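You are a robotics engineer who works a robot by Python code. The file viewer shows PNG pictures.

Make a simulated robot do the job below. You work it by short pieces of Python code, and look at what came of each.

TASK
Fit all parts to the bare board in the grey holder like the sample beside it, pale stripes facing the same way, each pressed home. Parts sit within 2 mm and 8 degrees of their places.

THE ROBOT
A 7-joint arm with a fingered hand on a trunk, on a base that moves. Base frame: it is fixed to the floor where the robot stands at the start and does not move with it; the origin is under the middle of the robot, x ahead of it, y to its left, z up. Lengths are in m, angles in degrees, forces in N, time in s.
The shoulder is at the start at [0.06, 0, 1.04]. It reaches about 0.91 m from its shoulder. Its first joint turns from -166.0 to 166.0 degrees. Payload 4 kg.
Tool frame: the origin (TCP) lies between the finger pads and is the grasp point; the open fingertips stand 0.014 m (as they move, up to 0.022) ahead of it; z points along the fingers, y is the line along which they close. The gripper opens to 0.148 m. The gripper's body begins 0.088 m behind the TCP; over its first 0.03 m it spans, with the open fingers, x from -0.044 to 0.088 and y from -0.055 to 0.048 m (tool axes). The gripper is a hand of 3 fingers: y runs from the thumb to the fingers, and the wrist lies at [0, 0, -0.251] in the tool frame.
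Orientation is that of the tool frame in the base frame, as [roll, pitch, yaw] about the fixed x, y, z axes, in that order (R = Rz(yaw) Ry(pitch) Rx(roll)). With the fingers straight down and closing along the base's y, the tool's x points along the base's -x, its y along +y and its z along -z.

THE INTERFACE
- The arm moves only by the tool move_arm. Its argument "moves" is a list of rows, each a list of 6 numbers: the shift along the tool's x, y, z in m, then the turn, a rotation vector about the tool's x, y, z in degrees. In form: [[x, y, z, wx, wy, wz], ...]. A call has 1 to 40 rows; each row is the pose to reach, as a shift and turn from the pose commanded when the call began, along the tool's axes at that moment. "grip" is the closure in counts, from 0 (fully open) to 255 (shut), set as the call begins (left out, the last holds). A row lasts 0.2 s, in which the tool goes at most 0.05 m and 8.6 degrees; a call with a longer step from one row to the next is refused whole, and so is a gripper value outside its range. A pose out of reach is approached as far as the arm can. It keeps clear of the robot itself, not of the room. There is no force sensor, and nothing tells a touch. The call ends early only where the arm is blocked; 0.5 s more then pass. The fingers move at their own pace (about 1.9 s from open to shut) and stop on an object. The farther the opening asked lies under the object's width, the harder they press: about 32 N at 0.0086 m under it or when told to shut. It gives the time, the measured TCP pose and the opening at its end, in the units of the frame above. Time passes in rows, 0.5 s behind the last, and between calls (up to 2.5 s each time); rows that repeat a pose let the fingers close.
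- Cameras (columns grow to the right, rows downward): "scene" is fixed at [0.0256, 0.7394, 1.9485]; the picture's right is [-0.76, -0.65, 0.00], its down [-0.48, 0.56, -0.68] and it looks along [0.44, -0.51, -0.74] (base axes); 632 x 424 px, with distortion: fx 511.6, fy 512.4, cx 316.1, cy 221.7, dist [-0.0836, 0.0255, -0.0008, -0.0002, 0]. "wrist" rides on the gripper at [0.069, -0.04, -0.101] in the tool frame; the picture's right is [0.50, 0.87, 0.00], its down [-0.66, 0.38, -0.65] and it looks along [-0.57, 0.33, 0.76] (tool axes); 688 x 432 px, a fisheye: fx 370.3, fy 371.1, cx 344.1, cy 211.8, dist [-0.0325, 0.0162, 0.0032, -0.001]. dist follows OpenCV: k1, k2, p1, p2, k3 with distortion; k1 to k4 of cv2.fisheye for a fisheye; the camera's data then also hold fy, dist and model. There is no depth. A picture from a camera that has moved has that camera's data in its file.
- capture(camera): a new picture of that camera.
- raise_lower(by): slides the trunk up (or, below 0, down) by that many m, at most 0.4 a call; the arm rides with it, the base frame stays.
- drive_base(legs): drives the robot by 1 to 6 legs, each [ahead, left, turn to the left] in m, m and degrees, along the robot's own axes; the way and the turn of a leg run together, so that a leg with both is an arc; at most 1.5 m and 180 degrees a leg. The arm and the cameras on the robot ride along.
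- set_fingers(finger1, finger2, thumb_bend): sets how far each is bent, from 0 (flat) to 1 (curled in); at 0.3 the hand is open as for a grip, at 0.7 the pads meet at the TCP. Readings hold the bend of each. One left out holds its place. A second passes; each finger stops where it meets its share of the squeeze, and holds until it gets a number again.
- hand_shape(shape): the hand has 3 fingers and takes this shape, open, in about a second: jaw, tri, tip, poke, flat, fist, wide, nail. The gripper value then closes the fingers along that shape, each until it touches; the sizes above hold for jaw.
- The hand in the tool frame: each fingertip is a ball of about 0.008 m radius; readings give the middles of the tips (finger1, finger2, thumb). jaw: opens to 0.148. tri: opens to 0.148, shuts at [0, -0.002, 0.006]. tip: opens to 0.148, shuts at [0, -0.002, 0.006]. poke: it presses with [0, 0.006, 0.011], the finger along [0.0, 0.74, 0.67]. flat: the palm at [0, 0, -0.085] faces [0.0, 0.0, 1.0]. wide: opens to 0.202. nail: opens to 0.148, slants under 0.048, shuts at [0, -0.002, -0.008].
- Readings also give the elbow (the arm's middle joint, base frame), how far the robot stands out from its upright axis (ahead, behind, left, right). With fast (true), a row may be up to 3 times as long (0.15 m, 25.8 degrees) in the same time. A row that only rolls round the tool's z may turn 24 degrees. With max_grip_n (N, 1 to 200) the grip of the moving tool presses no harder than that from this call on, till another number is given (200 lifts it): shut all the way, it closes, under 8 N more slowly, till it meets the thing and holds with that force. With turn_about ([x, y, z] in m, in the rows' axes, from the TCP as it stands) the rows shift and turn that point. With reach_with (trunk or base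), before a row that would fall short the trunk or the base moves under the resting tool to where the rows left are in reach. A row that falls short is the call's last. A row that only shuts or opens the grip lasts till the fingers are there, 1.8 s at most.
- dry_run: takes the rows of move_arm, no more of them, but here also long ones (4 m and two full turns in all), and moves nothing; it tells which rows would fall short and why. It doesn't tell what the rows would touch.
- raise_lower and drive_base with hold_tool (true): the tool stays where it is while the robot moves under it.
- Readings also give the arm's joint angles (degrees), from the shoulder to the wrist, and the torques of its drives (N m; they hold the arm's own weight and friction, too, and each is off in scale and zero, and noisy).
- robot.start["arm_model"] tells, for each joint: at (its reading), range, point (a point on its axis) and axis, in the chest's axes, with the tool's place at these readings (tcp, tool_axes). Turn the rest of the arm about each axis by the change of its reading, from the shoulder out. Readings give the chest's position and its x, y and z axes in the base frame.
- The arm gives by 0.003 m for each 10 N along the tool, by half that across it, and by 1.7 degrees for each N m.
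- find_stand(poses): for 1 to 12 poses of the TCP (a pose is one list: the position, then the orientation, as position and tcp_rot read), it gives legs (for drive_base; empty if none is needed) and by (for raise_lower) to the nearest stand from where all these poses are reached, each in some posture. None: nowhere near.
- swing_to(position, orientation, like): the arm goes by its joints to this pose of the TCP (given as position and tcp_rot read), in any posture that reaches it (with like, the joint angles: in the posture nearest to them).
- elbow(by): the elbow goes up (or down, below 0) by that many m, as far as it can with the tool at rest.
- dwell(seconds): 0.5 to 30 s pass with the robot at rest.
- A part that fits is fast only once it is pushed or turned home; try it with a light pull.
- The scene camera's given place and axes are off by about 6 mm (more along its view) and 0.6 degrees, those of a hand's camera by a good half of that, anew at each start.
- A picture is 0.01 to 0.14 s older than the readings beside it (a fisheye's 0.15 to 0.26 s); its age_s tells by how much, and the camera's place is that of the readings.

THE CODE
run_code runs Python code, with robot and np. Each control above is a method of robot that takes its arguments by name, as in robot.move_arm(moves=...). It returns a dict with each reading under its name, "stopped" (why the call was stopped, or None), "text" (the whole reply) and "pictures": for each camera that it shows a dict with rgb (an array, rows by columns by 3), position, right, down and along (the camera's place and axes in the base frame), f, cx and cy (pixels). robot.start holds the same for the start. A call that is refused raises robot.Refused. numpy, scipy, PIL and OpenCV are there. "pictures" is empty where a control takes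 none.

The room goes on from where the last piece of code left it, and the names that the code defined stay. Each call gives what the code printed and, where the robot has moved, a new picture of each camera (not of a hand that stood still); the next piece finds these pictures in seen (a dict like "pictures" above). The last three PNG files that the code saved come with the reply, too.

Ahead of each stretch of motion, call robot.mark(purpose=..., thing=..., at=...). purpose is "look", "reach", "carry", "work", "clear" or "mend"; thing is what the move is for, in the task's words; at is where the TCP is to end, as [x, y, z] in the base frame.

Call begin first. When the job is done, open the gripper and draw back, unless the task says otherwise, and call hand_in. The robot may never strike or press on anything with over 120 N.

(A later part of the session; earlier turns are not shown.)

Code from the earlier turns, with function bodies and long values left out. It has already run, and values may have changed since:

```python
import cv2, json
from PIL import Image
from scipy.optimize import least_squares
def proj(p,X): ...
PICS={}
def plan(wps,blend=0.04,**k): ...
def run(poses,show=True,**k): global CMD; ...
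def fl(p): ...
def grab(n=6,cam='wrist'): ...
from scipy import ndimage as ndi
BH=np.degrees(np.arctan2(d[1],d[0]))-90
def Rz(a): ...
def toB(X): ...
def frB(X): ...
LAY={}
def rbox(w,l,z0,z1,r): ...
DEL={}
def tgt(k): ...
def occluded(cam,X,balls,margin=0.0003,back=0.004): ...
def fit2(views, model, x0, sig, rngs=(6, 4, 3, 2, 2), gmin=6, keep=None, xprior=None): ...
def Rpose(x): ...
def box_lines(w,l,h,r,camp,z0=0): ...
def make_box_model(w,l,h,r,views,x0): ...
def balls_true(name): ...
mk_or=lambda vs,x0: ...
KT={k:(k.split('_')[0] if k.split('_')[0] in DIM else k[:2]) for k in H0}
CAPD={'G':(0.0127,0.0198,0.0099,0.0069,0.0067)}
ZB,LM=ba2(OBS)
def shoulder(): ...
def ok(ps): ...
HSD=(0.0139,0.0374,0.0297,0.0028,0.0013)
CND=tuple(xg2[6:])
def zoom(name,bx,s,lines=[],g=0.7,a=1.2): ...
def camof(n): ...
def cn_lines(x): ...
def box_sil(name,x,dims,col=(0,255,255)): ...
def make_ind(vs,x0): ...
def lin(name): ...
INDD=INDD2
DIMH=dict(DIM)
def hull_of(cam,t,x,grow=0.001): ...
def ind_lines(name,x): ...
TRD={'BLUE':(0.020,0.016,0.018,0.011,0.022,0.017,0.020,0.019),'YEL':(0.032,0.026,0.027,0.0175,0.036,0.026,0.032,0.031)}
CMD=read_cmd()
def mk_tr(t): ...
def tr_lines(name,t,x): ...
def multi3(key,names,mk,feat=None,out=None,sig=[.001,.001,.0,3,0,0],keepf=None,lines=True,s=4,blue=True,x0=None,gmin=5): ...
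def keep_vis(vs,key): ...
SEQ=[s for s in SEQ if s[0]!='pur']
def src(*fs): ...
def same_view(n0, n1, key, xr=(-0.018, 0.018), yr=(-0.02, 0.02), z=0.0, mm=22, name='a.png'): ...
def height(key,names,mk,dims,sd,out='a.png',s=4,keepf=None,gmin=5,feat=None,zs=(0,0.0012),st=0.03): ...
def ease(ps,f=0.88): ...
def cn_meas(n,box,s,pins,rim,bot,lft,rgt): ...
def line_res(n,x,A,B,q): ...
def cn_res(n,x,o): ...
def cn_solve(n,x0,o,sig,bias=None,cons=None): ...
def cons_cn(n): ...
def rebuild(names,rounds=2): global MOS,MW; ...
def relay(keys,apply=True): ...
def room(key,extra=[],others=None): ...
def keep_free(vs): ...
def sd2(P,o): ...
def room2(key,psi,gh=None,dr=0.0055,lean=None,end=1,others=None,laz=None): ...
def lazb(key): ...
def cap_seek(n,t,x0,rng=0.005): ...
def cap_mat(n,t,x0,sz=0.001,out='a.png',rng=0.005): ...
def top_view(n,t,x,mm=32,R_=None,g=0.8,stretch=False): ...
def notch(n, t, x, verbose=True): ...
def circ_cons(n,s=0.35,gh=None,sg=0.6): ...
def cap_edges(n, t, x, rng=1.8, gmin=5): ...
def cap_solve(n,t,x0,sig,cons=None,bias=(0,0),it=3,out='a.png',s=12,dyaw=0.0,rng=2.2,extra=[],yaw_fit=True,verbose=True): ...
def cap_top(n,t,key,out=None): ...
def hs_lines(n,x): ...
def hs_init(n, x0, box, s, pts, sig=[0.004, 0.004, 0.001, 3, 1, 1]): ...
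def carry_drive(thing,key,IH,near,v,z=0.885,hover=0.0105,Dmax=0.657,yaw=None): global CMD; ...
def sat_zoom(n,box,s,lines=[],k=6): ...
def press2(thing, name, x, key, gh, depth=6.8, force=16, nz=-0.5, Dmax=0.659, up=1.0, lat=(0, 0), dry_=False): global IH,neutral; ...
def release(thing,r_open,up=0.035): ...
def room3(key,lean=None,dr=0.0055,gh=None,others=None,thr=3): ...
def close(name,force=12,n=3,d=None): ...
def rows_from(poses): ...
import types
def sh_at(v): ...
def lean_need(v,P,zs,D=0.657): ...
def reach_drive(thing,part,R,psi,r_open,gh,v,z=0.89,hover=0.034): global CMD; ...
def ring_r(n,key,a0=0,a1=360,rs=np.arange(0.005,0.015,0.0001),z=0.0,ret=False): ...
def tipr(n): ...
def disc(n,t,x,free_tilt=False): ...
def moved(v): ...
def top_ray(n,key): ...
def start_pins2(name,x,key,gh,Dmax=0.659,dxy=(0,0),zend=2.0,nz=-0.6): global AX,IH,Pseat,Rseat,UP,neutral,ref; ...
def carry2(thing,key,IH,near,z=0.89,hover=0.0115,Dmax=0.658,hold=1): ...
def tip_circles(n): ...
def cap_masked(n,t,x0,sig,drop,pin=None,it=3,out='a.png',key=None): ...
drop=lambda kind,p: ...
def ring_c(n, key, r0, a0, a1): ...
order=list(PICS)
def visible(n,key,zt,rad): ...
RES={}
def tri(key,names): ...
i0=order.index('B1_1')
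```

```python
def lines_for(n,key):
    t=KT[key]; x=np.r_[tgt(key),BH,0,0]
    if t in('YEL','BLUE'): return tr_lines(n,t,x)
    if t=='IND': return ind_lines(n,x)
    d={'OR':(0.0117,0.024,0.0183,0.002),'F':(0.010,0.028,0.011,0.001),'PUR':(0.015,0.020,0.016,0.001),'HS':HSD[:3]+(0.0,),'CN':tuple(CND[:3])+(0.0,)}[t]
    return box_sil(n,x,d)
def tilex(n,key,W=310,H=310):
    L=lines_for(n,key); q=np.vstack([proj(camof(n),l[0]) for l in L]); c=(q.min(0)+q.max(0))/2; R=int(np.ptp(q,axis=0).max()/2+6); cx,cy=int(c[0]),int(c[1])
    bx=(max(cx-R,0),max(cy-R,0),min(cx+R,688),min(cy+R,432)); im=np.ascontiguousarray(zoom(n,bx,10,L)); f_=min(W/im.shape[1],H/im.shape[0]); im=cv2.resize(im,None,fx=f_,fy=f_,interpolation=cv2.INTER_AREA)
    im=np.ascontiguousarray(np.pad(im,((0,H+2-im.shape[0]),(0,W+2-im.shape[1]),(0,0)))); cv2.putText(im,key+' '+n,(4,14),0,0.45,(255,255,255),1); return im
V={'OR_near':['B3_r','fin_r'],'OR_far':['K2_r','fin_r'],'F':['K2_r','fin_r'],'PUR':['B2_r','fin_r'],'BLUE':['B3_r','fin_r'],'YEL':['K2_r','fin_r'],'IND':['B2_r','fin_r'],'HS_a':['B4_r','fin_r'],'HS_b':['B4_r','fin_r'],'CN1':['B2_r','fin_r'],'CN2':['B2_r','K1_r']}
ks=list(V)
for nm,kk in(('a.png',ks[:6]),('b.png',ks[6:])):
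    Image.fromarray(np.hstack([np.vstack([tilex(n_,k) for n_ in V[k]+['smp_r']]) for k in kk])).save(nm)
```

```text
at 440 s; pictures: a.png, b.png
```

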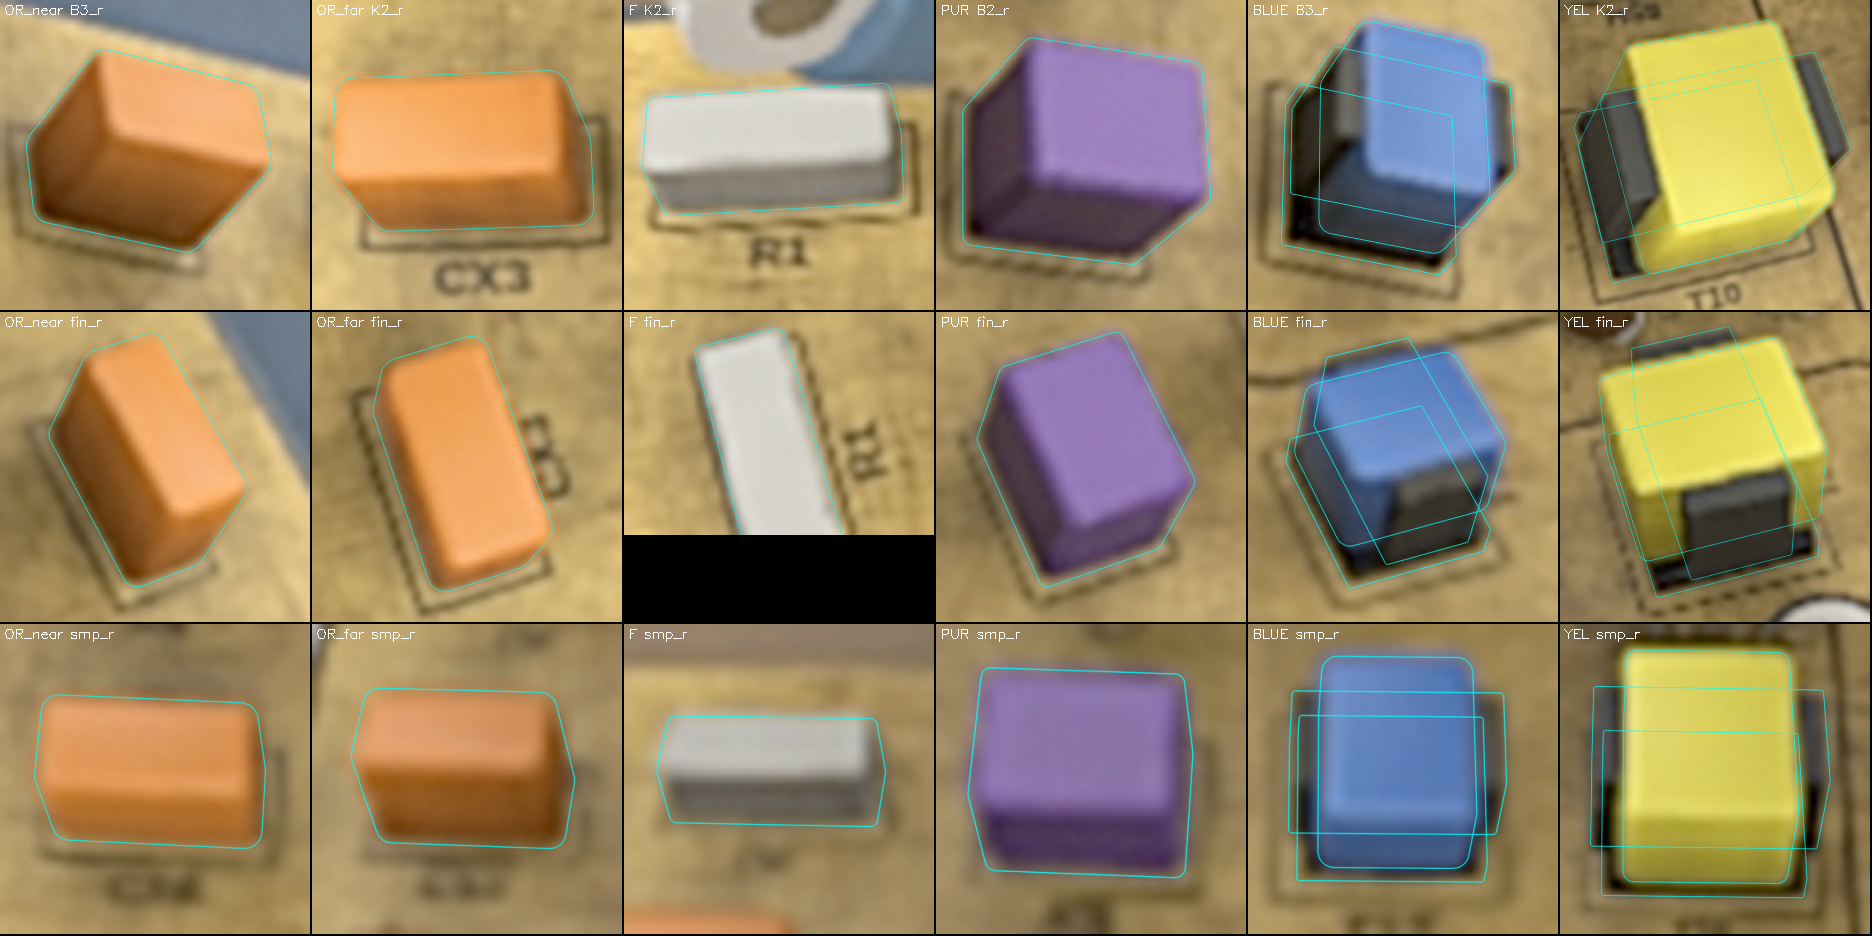

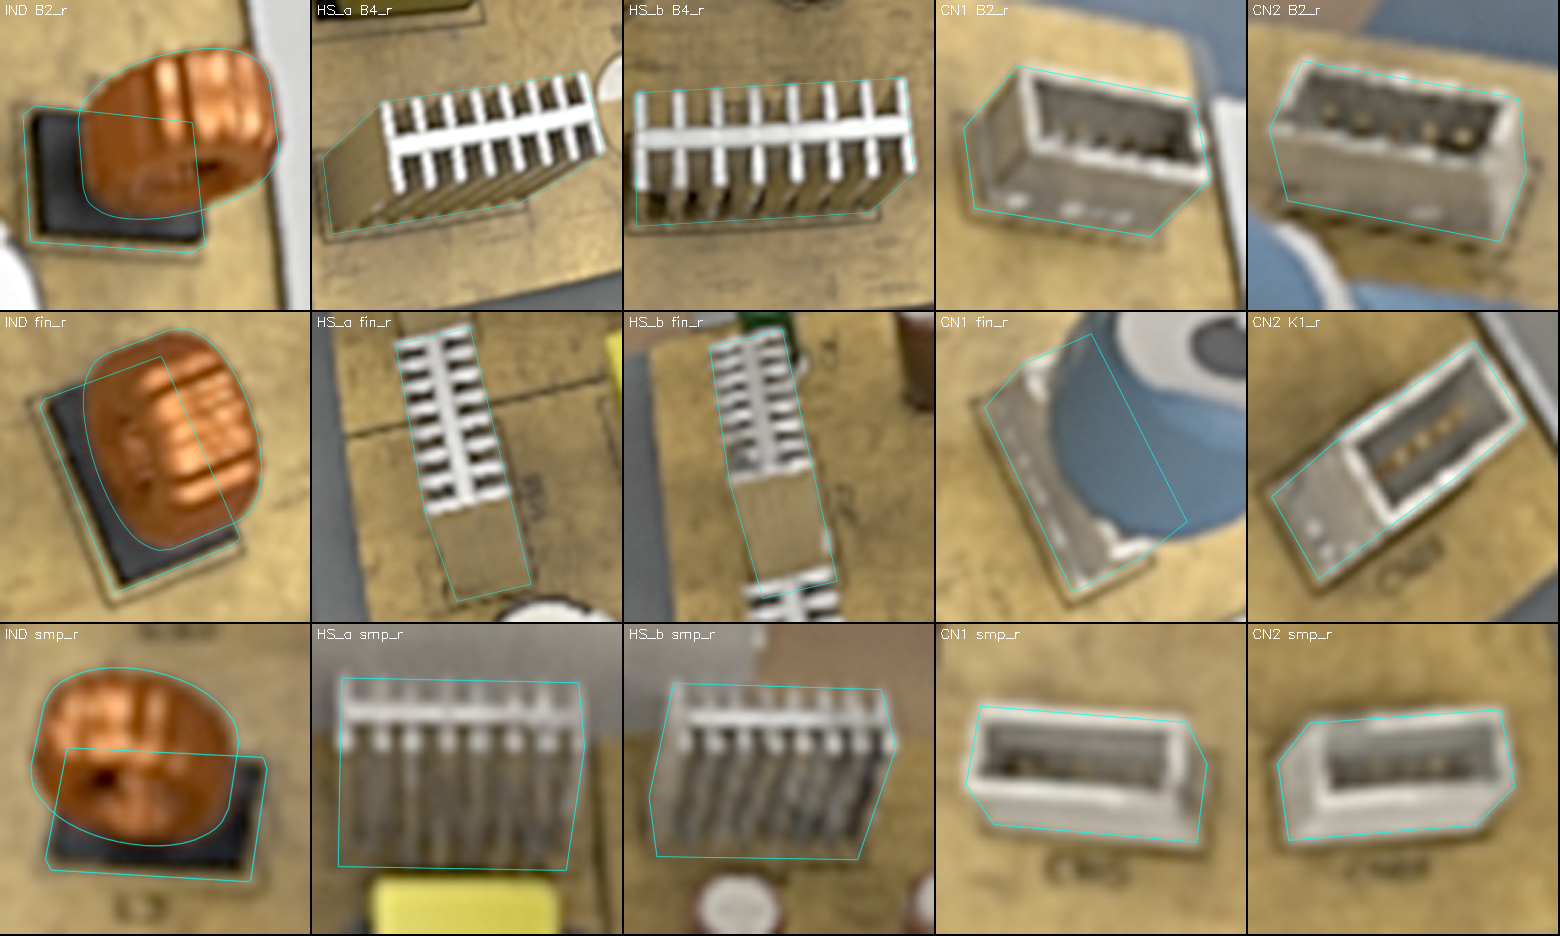

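```python
mkb=lambda d:(lambda vs,x0:make_box_model(*d,vs,x0))
J=[('OR_near',['B2_r','B3_1','B3_r','fin_r','B3_4'],mk_or),('OR_far',['B1_1','B1_r','B4_r','K2_1','K2_r','fin_r'],mk_or),('F',['B1_1','B1_r','K2_r','fin_r','or2_r'],mkb((0.010,0.028,0.011,0.001))),('PUR',['K1_1','K1_r','B2_1','B2_r','B3_r','fin_r'],mkb((0.015,0.020,0.016,0.001))),('YEL',['B2_1','B2_r','B3_r','K2_1','K2_r','fin_r'],mk_tr('YEL')),('BLUE',['B1_1','K1_1','K1_r','B3_1','B3_r','fin_r'],mk_tr('BLUE')),('IND',['K1_1','K1_r','B4_r','B2_r','fin_r'],make_ind)]
for key,ns,mk in J:
    height(key,ns,mk,[],[],out=None,zs=(0,0.001))
    height(key,['smp_r'],mk,[],[],out=None,zs=(0,))
```

```text
OR_near off mm [ 0.    0.09 -0.16] yaw 0.0 tilt [-0.  0.] dims [] sdz 0.08 e 0.13
OR_near off mm [ 0.01  0.09 -0.15] yaw 0.0 tilt [-0.  0.] dims [] sdz 0.08 e 0.13
OR_near off mm [-0.19 -0.23 -1.47] yaw 0.7 tilt [-0.  0.] dims [] sdz 1.63 e 0.15
OR_far off mm [ 0.    0.49 -0.41] yaw -0.2 tilt [-0.3 -0.4] dims [] sdz 0.04 e 0.23
OR_far off mm [ 0.    0.49 -0.41] yaw -0.2 tilt [-0.3 -0.4] dims [] sdz 0.04 e 0.23
OR_far off mm [ 5.33  2.42 -8.22] yaw -0.1 tilt [-0. -0.] dims [] sdz 2.39 e 0.18
F off mm [-0.17  0.38  0.37] yaw -0.4 tilt [-0. -0.] dims [] sdz 0.06 e 0.39
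F off mm [-0.18  0.38  0.38] yaw -0.4 tilt [-0. -0.] dims [] sdz 0.06 e 0.39
F off mm [ 0.13  0.08 -0.14] yaw 1.7 tilt [-0. -0.] dims [] sdz 0.97 e 0.12
PUR off mm [ 0.16 -0.34  0.4 ] yaw 0.2 tilt [-1.8 -1.6] dims [] sdz 0.04 e 0.29
PUR off mm [ 0.16 -0.33  0.4 ] yaw 0.2 tilt [-1.8 -1.6] dims [] sdz 0.04 e 0.28
PUR off mm [  8.53   2.36 -16.87] yaw 0.7 tilt [-0. -0.] dims [] sdz 2.34 e 0.21
YEL off mm [ 0.15 -0.11  0.01] yaw -0.9 tilt [-0.3 -0.6] dims [] sdz 0.03 e 0.21
YEL off mm [ 0.15 -0.11  0.01] yaw -0.9 tilt [-0.3 -0.6] dims [] sdz 0.03 e 0.21
YEL off mm [ 0.34  0.1  -0.79] yaw 0.0 tilt [ 0. -0.] dims [] sdz 0.67 e 0.24
BLUE off mm [-0.01  0.07  0.44] yaw 0.2 tilt [-0. -0.] dims [] sdz 0.03 e 0.27
BLUE off mm [-0.01  0.07  0.44] yaw 0.2 tilt [-0. -0.] dims [] sdz 0.03 e 0.27
BLUE off mm [ 0.68 -0.29 -1.27] yaw 0.1 tilt [0. 0.] dims [] sdz 1.27 e 0.13
IND off mm [0.11 0.13 0.77] yaw 0.4 tilt [-0.4 -0.7] dims [] sdz 0.05 e 0.28
IND off mm [0.11 0.13 0.76] yaw 0.4 tilt [-0.4 -0.7] dims [] sdz 0.05 e 0.28
IND off mm [ 0.45  0.54 -0.51] yaw 0.6 tilt [-0. -0.] dims [] sdz 1.05 e 0.22
at 440 s; pictures: none, as the robot has not moved
```

```python
ns=['K1_1','K1_r','B4_r','B2_r','fin_r']
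xi=height('IND',ns,make_ind,list(INDD),[.001,.001,.0,.001,.001,.001,.0005],out='a.png',zs=(0,),s=6)
print(np.round(np.array(INDD)*1e3,2))
def zfit(key,n_,mk,x,dims,dx=(0,0),keepf=None):
    vs=[(PICS[n_],camof(n_),None if n_=='smp_r' else balls_true(n_),None)]; x0=np.r_[x[:3]+Rz(BH)@[dx[0],dx[1],0],x[3:6],dims]
    y,sd,data,e=fit2(vs,mk(vs,x0),x0,[0,0,.003,0,0,0]+[0]*len(dims),rngs=(2,1.5,1.5),keep=keep_vis(vs,key),gmin=5); c=toB(camof(n_)['position'])[0]-toB(x[:3])[0]
    print('  ',key,n_,'z %.2f sd %.2f n %d'%((y[2]-ZB)*1e3,sd[2]*1e3,sum(len(d[2]) for d in data)),'dir',(-c[:2]/c[2]).round(2)); return y
for n_ in['ind_p4','ind_p4u','ind_p5','ind_r','pur_p','pur_r','pur2_r','yel_rtx']+ns: zfit('IND',n_,make_ind,xi,xi[6:])
zfit('IND','smp_r',make_ind,xi,xi[6:]); zfit('IND','smp_r',make_ind,xi,xi[6:],dx=(-0.0004,0));
```

```text
IND off mm [0.   0.1  0.73] yaw 0.3 tilt [-0.2 -0.3] dims [16.07 25.76  3.   24.64 12.67 15.07  3.31] sdz 0.10 e 0.12
[16.46 26.    3.   24.44 12.14 14.92  2.  ]
   IND ind_p4 z 0.29 sd 0.10 n 73 dir [-0.   -0.53]
   IND ind_p4u z 0.35 sd 0.11 n 73 dir [-0.01 -0.52]
   IND ind_p5 z 0.27 sd 0.10 n 73 dir [-0.01 -0.52]
   IND ind_r z 0.67 sd 0.11 n 124 dir [-0.   -0.41]
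   IND pur_p z 0.37 sd 0.15 n 158 dir [ 0.04 -0.28]
   IND pur_r z 0.86 sd 0.15 n 113 dir [ 0.04 -0.23]
   IND pur2_r z 0.56 sd 0.07 n 125 dir [-0.48  0.27]
   IND yel_rtx z -2.23 sd 3.28 n 3 dir [-0.95  0.01]
   IND K1_1 z 0.69 sd 0.06 n 142 dir [0.38 0.13]
   IND K1_r z 0.80 sd 0.08 n 123 dir [0.35 0.15]
   IND B4_r z 0.73 sd 0.10 n 76 dir [-0.66  1.05]
   IND B2_r z 0.75 sd 0.08 n 106 dir [-0.46  0.77]
   IND fin_r z 0.73 sd 0.10 n 103 dir [-0.37 -0.18]
   IND smp_r z 0.41 sd 0.16 n 75 dir [0.56 0.29]
   IND smp_r z 0.99 sd 0.16 n 74 dir [0.56 0.29]
at 440 s; pictures: none, as the robot has not moved
```

```python
def edge_app(n,key,axis,sgn,half,span,z=0.0):
    # apparent place, on the board's plane, of the dark-to-light edge of a base plate
    G_=lin(n)[:,:,:2].mean(2) ; ts=np.arange(-0.0022,0.00101,0.00004); ss=np.linspace(span[0],span[1],13); prof=0
    for s_ in ss:
        P=np.zeros((len(ts),3)); P[:,axis]=sgn*(half+ts); P[:,1-axis]=s_; P[:,:2]+=LAY[key]; X=frB(P); 
        if n!='smp_r' and occluded(camof(n),X[::20],balls_true(n)).any(): return None
        q=proj(camof(n),X)
        if (q<3).any() or (q[:,0]>684).any(): return None
        prof=prof+ndi.map_coordinates(G_,q.T[::-1],order=3)/13
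    lo=prof[:35].min(); hi=prof[35:].max(); i=np.argmin(prof[:35]); j=i+np.argmax(prof[i:]>(lo+hi)/2)
    g=np.gradient(prof); jg=np.argmax(g)
    c=toB(camof(n)['position'])[0]-np.r_[LAY[key],0]; d=(sgn*c[axis]-half)/c[2]
    return round(d,2),round((half+ts[j])*1e3,2),round((half+ts[jg])*1e3,2),round(lo/hi,2),round(np.linalg.norm(c),2)
order=list(PICS); al=[n_ for n_ in order[order.index('ind_p4'):] if n_ in DEL and np.any(DEL[n_])]
for ax_,sg,half,span in[(1,-1,0.0130,(-0.005,0.005)),(1,1,0.0130,(-0.005,0.005)),(0,1,0.0082,(-0.008,0.008)),(0,-1,0.0082,(-0.008,0.008))]:
    rows=[(n_,)+e for n_ in al for e in[edge_app(n_,'IND',ax_,sg,half,span)] if e and 0.05<e[0]<1.3 and e[3]<0.3 and e[4]<(0.32 if n_=='smp_r' else 0.25)]
    rows.sort(key=lambda r:r[1]); print('axis',ax_,sg,' | '.join('%s %.2f:%.2f'%(r[0],r[1],r[2]) for r in rows))
    if len(rows)>3: A=np.array([r[1:4] for r in rows]); print('   slope, offset',np.polyfit(A[:,0],A[:,1],1).round(2),np.polyfit(A[:,0],A[:,2],1).round(2))
print(np.round(np.array(TRD['YEL'])*1e3,1),np.round(np.array(TRD['BLUE'])*1e3,1))
same_view('ind_p5','ind_r','IND',xr=(-0.014,0.014),yr=(-0.024,0.018),mm=20)
```

```text
axis 1 -1 K1_r 0.07:12.64 | K1_2 0.08:12.72 | K1_3 0.08:12.76 | K1_4u 0.09:12.76 | K1_4 0.10:12.72 | pur2_r 0.19:12.60 | pur2_c 0.20:12.60 | pur2_e 0.21:12.60 | pur2_f 0.21:12.60 | pur2_g 0.21:12.60 | pur2_d 0.22:12.64 | pur2_h 0.22:12.60 | pur2_i 0.23:12.64 | pur2_iu 0.23:12.60 | yel_rt2 0.25:12.60 | blue_r 0.51:12.44 | blue_r2 0.51:12.48 | blue_p2 0.59:12.48 | blue_p3 0.61:12.44 | blue_p 0.62:12.40 | blue_p4 0.63:12.44 | blue_p4u 0.63:12.48 | B2_r 0.69:12.28 | B2_1 0.79:12.44 | B1_4u 1.08:12.08 | B1_4 1.09:12.08
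   slope, offset [-0.56 12.75] [-0.57 12.81]
axis 1 1 fin_r 0.11:12.84 | pur_r2 0.13:12.76 | pur_r 0.14:12.88 | pur_rt 0.16:12.84 | pur_p2 0.17:12.88 | pur_p 0.18:12.92 | pur_p3 0.18:12.92 | pur_p4 0.18:12.92 | pur_p4u 0.18:12.96 | ind_r 0.33:12.68 | ind_p4 0.42:12.80 | ind_p4u 0.42:12.76 | ind_p5 0.42:12.84
   slope, offset [-0.32 12.92] [-0.31 12.97]
axis 0 1 blue_r 0.23:7.80 | blue_r2 0.23:7.80 | blue_p3 0.28:7.84 | blue_p4 0.28:7.84 | blue_p4u 0.28:7.84 | blue_p2 0.30:7.84 | fin_r 0.32:7.72 | blue_p 0.35:7.80 | pur2_c 0.36:7.72 | B2_r 0.41:7.56 | pur2_d 0.42:7.68 | pur2_g 0.42:7.80 | pur2_e 0.43:7.68 | pur2_f 0.43:7.76 | pur2_h 0.43:7.80 | pur2_r 0.43:7.76 | yel_rt2 0.50:7.68 | B2_1 0.50:7.60 | yel_rt 0.51:7.76 | pur2_i 0.52:7.68 | pur2_iu 0.52:7.76 | B1_1 0.74:7.60 | B1_2 0.80:7.56 | B1_2b 0.80:7.56 | B1_3 0.81:7.52 | B1_4 0.84:7.52 | B1_4u 0.84:7.56
   slope, offset [-0.47  7.93] [-0.5  8. ]
axis 0 -1 pur_r2 0.22:7.76 | pur_rt 0.26:7.80 | K1_r 0.30:7.68 | K1_1 0.32:7.72 | K1_2 0.34:7.76 | K1_3 0.34:7.80 | K1_4u 0.37:7.84 | K1_4 0.38:7.80
   slope, offset [0.32 7.67] [-0.    7.83]
[31.9 25.9 26.  17.6 36.1 24.8 28.8 32.4  5.7] [19.9 15.9 17.4 10.9 22.1 16.9 18.  20.   4.5]
at 440 s; pictures: a.png
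```

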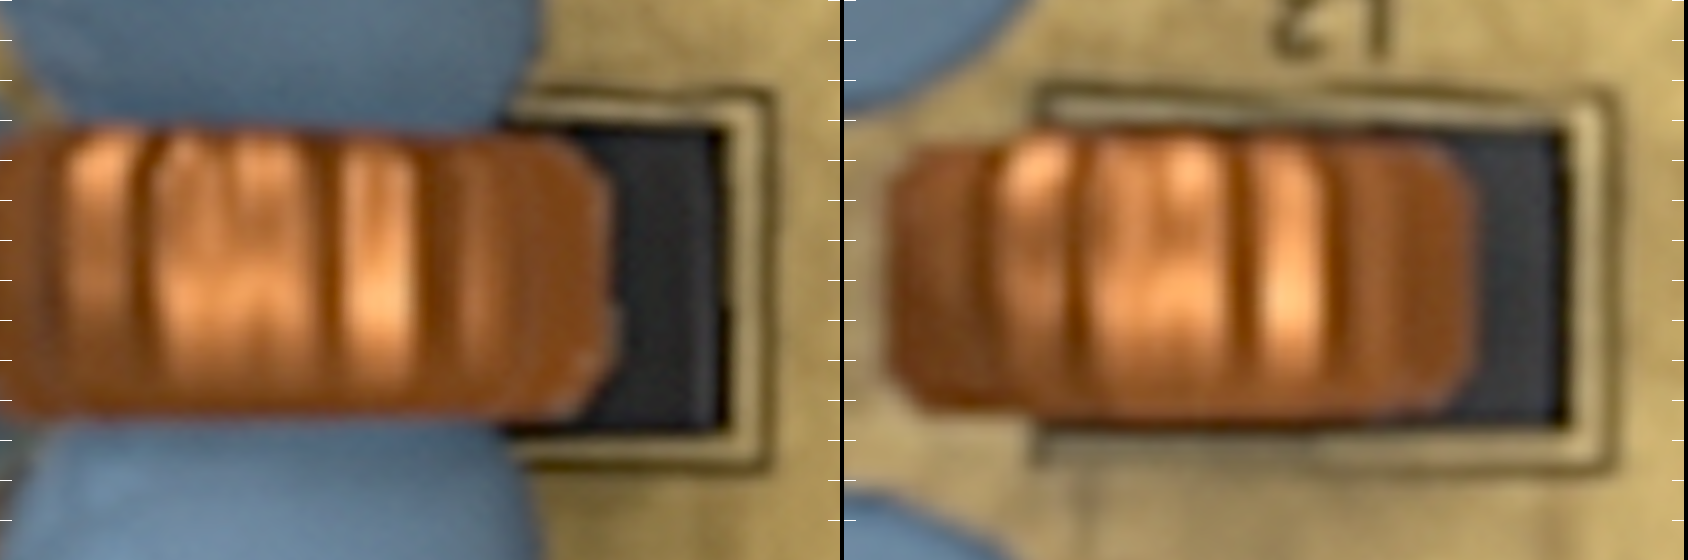

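```python
for key,first,hx,hy in(('YEL','yel_q2',0.0144,0.0162),('BLUE','blue_p4',0.009,0.010)):
    al=[n_ for n_ in order[order.index(first):] if n_ in DEL and np.any(DEL[n_]) and n_!='smp_r']
    for ax_,sg,half,span in[(1,-1,hy,(0.68*hx,0.85*hx)),(1,1,hy,(-0.85*hx,-0.68*hx)),(0,1,hx,(-0.6*hy,0.6*hy)),(0,-1,hx,(-0.6*hy,0.6*hy))]:
        rows=[(n_,)+e for n_ in al for e in[edge_app(n_,key,ax_,sg,half,span)] if e and 0.03<e[0]<1.1 and e[3]<0.3 and e[4]<0.24]
        if len(rows)>4:
            A=np.array([r[1:4] for r in rows]); s=least_squares(lambda v:v[0]*A[:,0]+v[1]-A[:,1],[0,half*1e3],loss='soft_l1',f_scale=0.05); print(key,ax_,sg,len(rows),'dir',A[:,0].min(),A[:,0].max(),'slope',s.x.round(2),'mad %.2f'%np.median(abs(s.fun)))
for key,d0,ns,early in(('PUR',(0.015,0.020,0.016,0.001),['K1_1','K1_r','B2_1','B2_r','B3_r','fin_r'],['pur2_i','pur2_iu','pur2_r']),('F',(0.010,0.028,0.011,0.001),['B1_1','B1_r','K2_r','fin_r','or2_r'],['con1_p7','con1_c2','con1_c3','con1_r3','hs1_r','or2_r','pur2_r'])):
    def mkd(vs,x0):
        R0=Rpose(x0); cps=[R0.T@(v[1]['position']-np.array(x0[:3])) for v in vs]
        def m(x,vi):
            w_,l_,h_,r_=x[6:10]; R=Rpose(x); return [rbox(w_,l_,0,h_,abs(r_))@R.T+x[:3]],[q@R.T+x[:3] for q in box_lines(w_,l_,h_,abs(r_),cps[vi])]
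        return m
    xq=height(key,ns,mkd,list(d0),[.001,.001,.001,.0007],out=None,zs=(0,))
    for n_ in early+ns:
        if n_ in DEL: zfit(key,n_,mkd,xq,xq[6:])
```

```text
YEL 1 -1 22 dir 0.08 1.0 slope [-0.44 16.48] mad 0.03
YEL 1 1 22 dir 0.24 0.44 slope [-1.8  16.93] mad 0.03
YEL 0 1 18 dir 0.33 0.56 slope [-0.86 14.79] mad 0.02
YEL 0 -1 13 dir 0.4 0.57 slope [-1.05 14.93] mad 0.02
BLUE 1 -1 17 dir 0.16 1.09 slope [-0.3   9.75] mad 0.05
BLUE 1 1 6 dir 0.35 0.45 slope [0.79 9.49] mad 0.01
BLUE 0 1 21 dir 0.36 0.99 slope [-0.64  9.22] mad 0.03
BLUE 0 -1 6 dir 0.17 0.22 slope [2.22 8.47] mad 0.02
Traceback (most recent call last):
  File "code358", line 13, in <module>
    xq=height(key,ns,mkd,list(d0),[.001,.001,.001,.0007],out=None,zs=(0,))
  File "code224", line 11, in height
    x0=np.r_[xx+[0,0,z,0,0,0],dims]; m=mk(vs,x0); x,sd_,data,e=fit2(vs,m,x0,[.001,.001,.003,3,st,st]+list(sd),rngs=(2,1.5,1.5),keep=keep,gmin=gmin)
                                                               ~~~~^^^^^^^^^^^^^^^^^^^^^^^^^^^^^^^^^^^^^^^^^^^^^^^^^^^^^^^^^^^^^^^^^^^^^^^^^^^^^^^^
  File "code29", line 35, in fit2
    s=least_squares(res,(x-x0)[free]/sig[free],loss='cauchy' if rng<=3 else 'soft_l1'); x[free]=x0[free]+s.x*sig[free]
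  File "code29", line 33, in res
    p=M[vi][pi]; out.append(((proj(views[vi][1],p[A]+t[:,None]*(p[B]-p[A]))-e)*n).sum(1)*wt/0.5)
                                                ~^^^
IndexError: index 823 is out of bounds for axis 0 with size 8
at 440 s; pictures: none, as the robot has not moved
```

```python
for key,d0,r_,ns,early in(('PUR',(0.015,0.020,0.016),0.0012,['K1_1','K1_r','B2_1','B2_r','B3_r','fin_r'],['pur2_i','pur2_iu','pur2_r']),('F',(0.010,0.028,0.011),0.001,['B1_1','B1_r','K2_r','fin_r','or2_r'],['con1_p7','con1_c2','con1_c3','con1_r3','hs1_r','pur2_r'])):
    def mkd(vs,x0):
        R0=Rpose(x0); cps=[R0.T@(v[1]['position']-np.array(x0[:3])) for v in vs]; n0=[len(box_lines(*d0,r_,c)) for c in cps]
        def m(x,vi):
            w_,l_,h_=x[6:9]; R=Rpose(x); sc=np.array([w_,l_,h_])/d0
            return [(rbox(d0[0],d0[1],0,d0[2],r_)*sc)@R.T+x[:3]],[(q*sc)@R.T+x[:3] for q in box_lines(*d0,r_,cps[vi])]
        return m
    xq=height(key,ns,mkd,list(d0),[.001,.001,.001],out='a.png' if key=='PUR' else 'b.png',zs=(0,),s=6)
    for n_ in early+ns:
        if n_ in DEL: zfit(key,n_,mkd,xq,xq[6:])
```

```text
PUR off mm [ 0.09 -0.22  0.  ] yaw 0.2 tilt [-1.9 -1.6] dims [14.6  19.69 15.94] sdz 0.07 e 0.19
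   PUR pur2_i z -0.46 sd 0.10 n 63 dir [-0.64 -0.01]
   PUR pur2_iu z -0.20 sd 0.09 n 63 dir [-0.65 -0.01]
   PUR pur2_r z -0.31 sd 0.08 n 120 dir [-0.53 -0.01]
   PUR K1_1 z -0.09 sd 0.09 n 154 dir [ 0.33 -0.17]
   PUR K1_r z -0.09 sd 0.11 n 122 dir [ 0.3  -0.12]
   PUR B2_1 z -0.00 sd 0.05 n 142 dir [-0.61  0.57]
   PUR B2_r z 0.09 sd 0.07 n 125 dir [-0.5   0.51]
   PUR B3_r z 0.01 sd 0.06 n 116 dir [-0.59  0.77]
   PUR fin_r z -0.05 sd 0.12 n 113 dir [-0.41 -0.41]
F off mm [ 0.05  0.3  -0.02] yaw -0.4 tilt [-0.8 -1.3] dims [ 9.51 27.87 11.39] sdz 0.09 e 0.22
   F con1_p7 z -0.05 sd 0.28 n 31 dir [ 0.04 -0.52]
   F con1_c2 z 0.36 sd 0.09 n 66 dir [ 0.05 -0.63]
   F con1_c3 z 0.56 sd 0.08 n 56 dir [ 0.05 -0.63]
   F con1_r3 z 0.62 sd 0.12 n 117 dir [ 0.04 -0.48]
numpy/_core/fromnumeric.py:3860: RuntimeWarning: Mean of empty slice.
  return _methods._mean(a, axis=axis, dtype=dtype,
numpy/_core/_methods.py:144: RuntimeWarning: invalid value encountered in scalar divide
  ret = ret.dtype.type(ret / rcount)
   F hs1_r z -0.02 sd 2.93 n 0 dir [0.08 0.15]
   F pur2_r z -0.02 sd 2.93 n 0 dir [0.01 0.27]
   F B1_1 z 0.04 sd 0.08 n 111 dir [-0.25  1.09]
   F B1_r z 0.09 sd 0.10 n 103 dir [-0.23  0.89]
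   F K2_r z -0.07 sd 0.07 n 123 dir [0.59 0.19]
   F fin_r z -0.53 sd 0.36 n 59 dir [ 0.04 -0.18]
   F or2_r z -0.14 sd 0.14 n 80 dir [ 0.24 -0.45]
at 440 s; pictures: b.png
```

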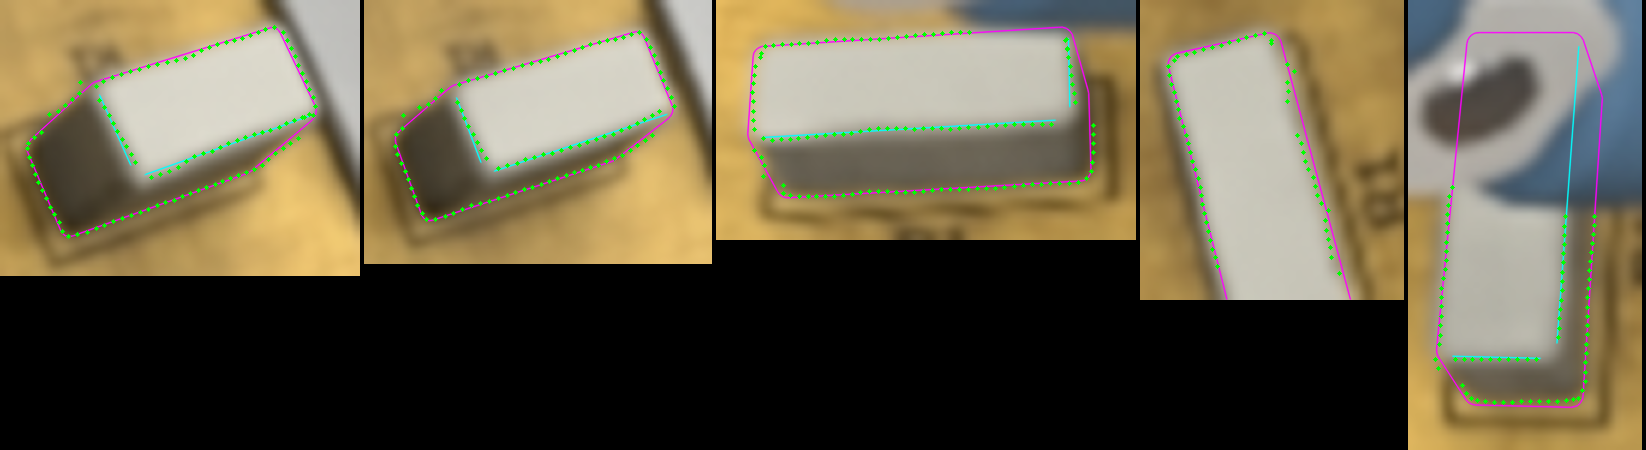

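```python
P0=CMD[0].copy(); u=(shoulder()-P0)*[1,1,0]; u/=np.linalg.norm(u); P=P0+u*0.19+[0,0,0.11]
ps=ease(plan([(P0+u*0.03+[0,0,0.045],CMD[1]),(P,CMD[1])],blend=0.02,step=0.04,first=0.4,lastf=0.3)); ok(ps)
robot.mark(purpose='clear',thing='finished board',at=fl(P)); run(ps)
s_=grab(6,'scene'); s0=PICS['s0']['rgb']
bx=(200,70,440,424); Image.fromarray(np.hstack([cv2.resize(a[bx[1]:bx[3],bx[0]:bx[2]],None,fx=3.2,fy=3.2,interpolation=cv2.INTER_CUBIC) for a in(s0,s_['rgb'])])).save('a.png')
```

```text
t 442.2 pos [0.8129, -0.2506, 1.0069] rot [177.8, -1.4, 76.3] gap 0.1475 stopped None 
  q [-21.4, 19.4, -29.2, 95.2, 10.5, 65.2, 26.1] base [0.3254, -0.4369, 22.4] chest [0.3267, -0.4382, 1.04]
at 442 s; pictures: scene, wrist, a.png
```

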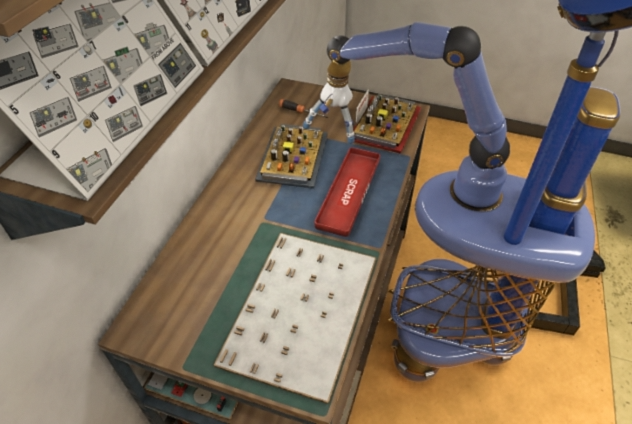

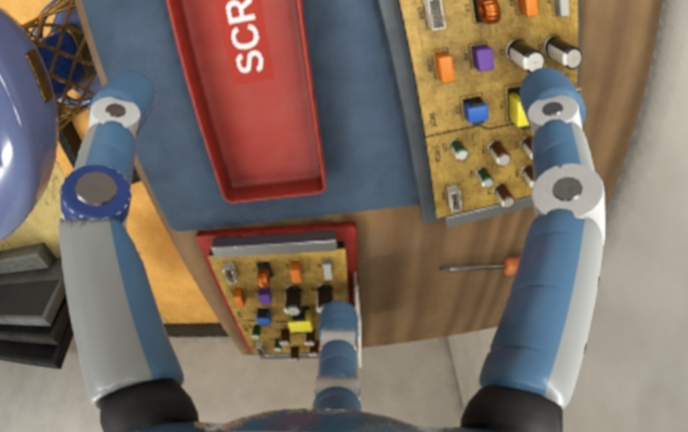

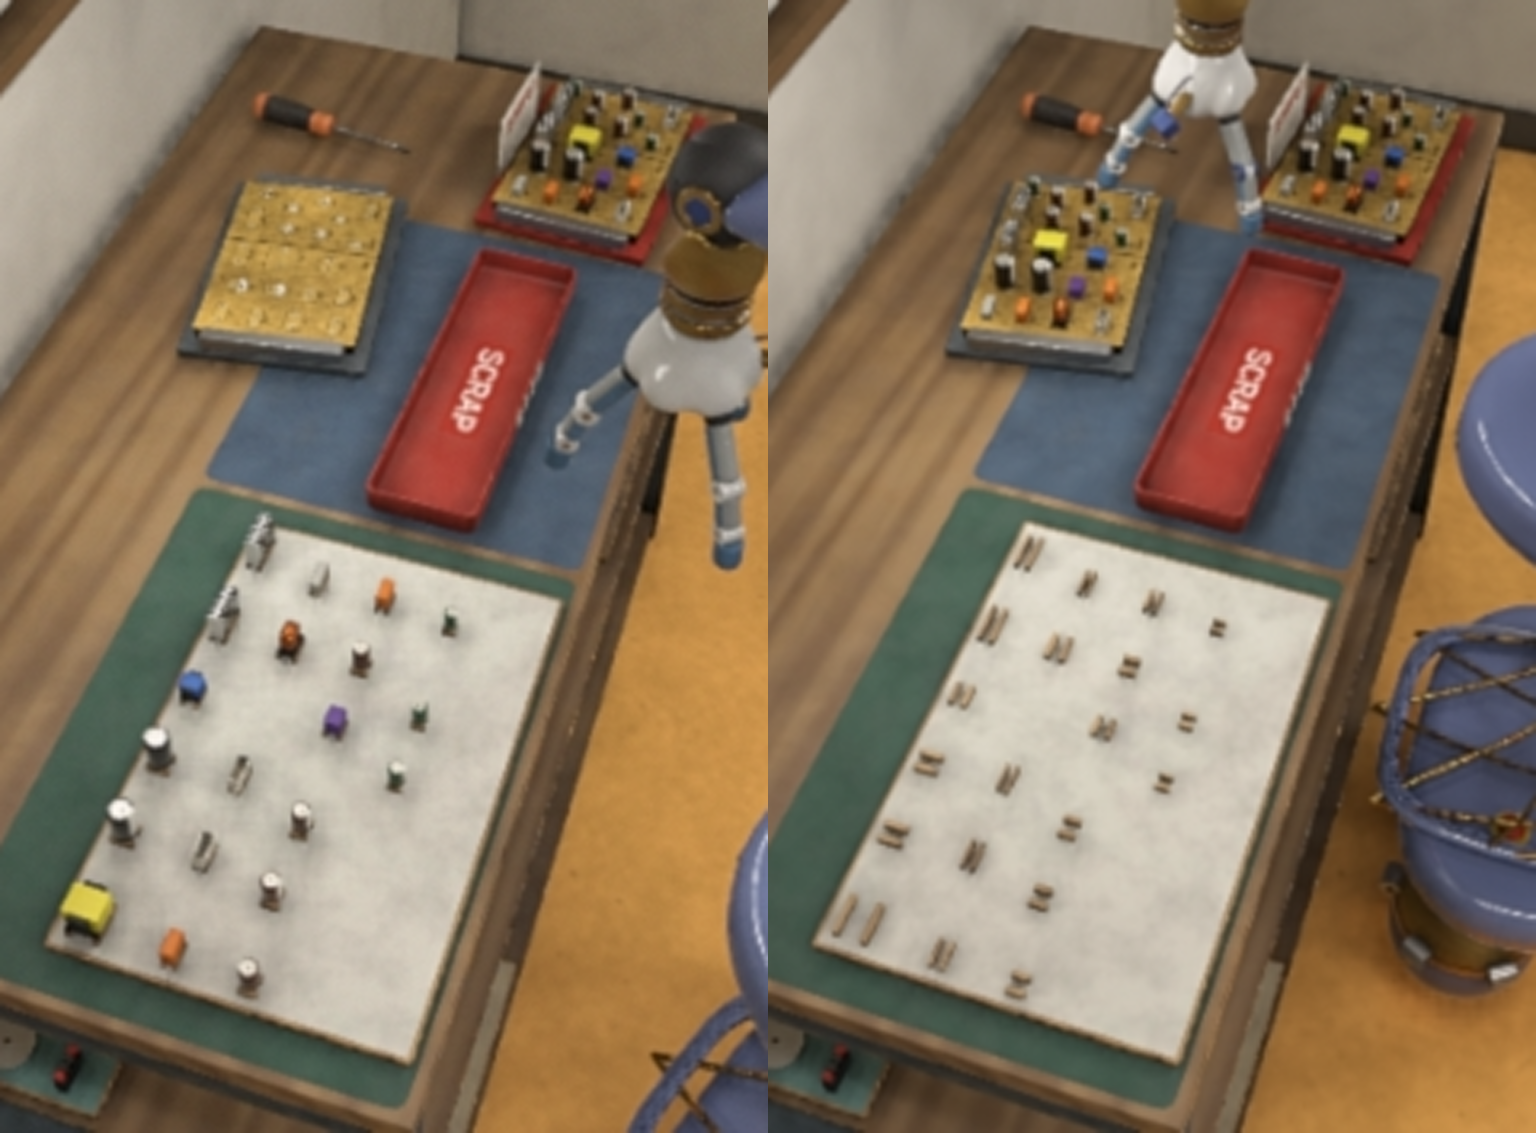

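Request:
hand_in()

```text
Handed in.
```

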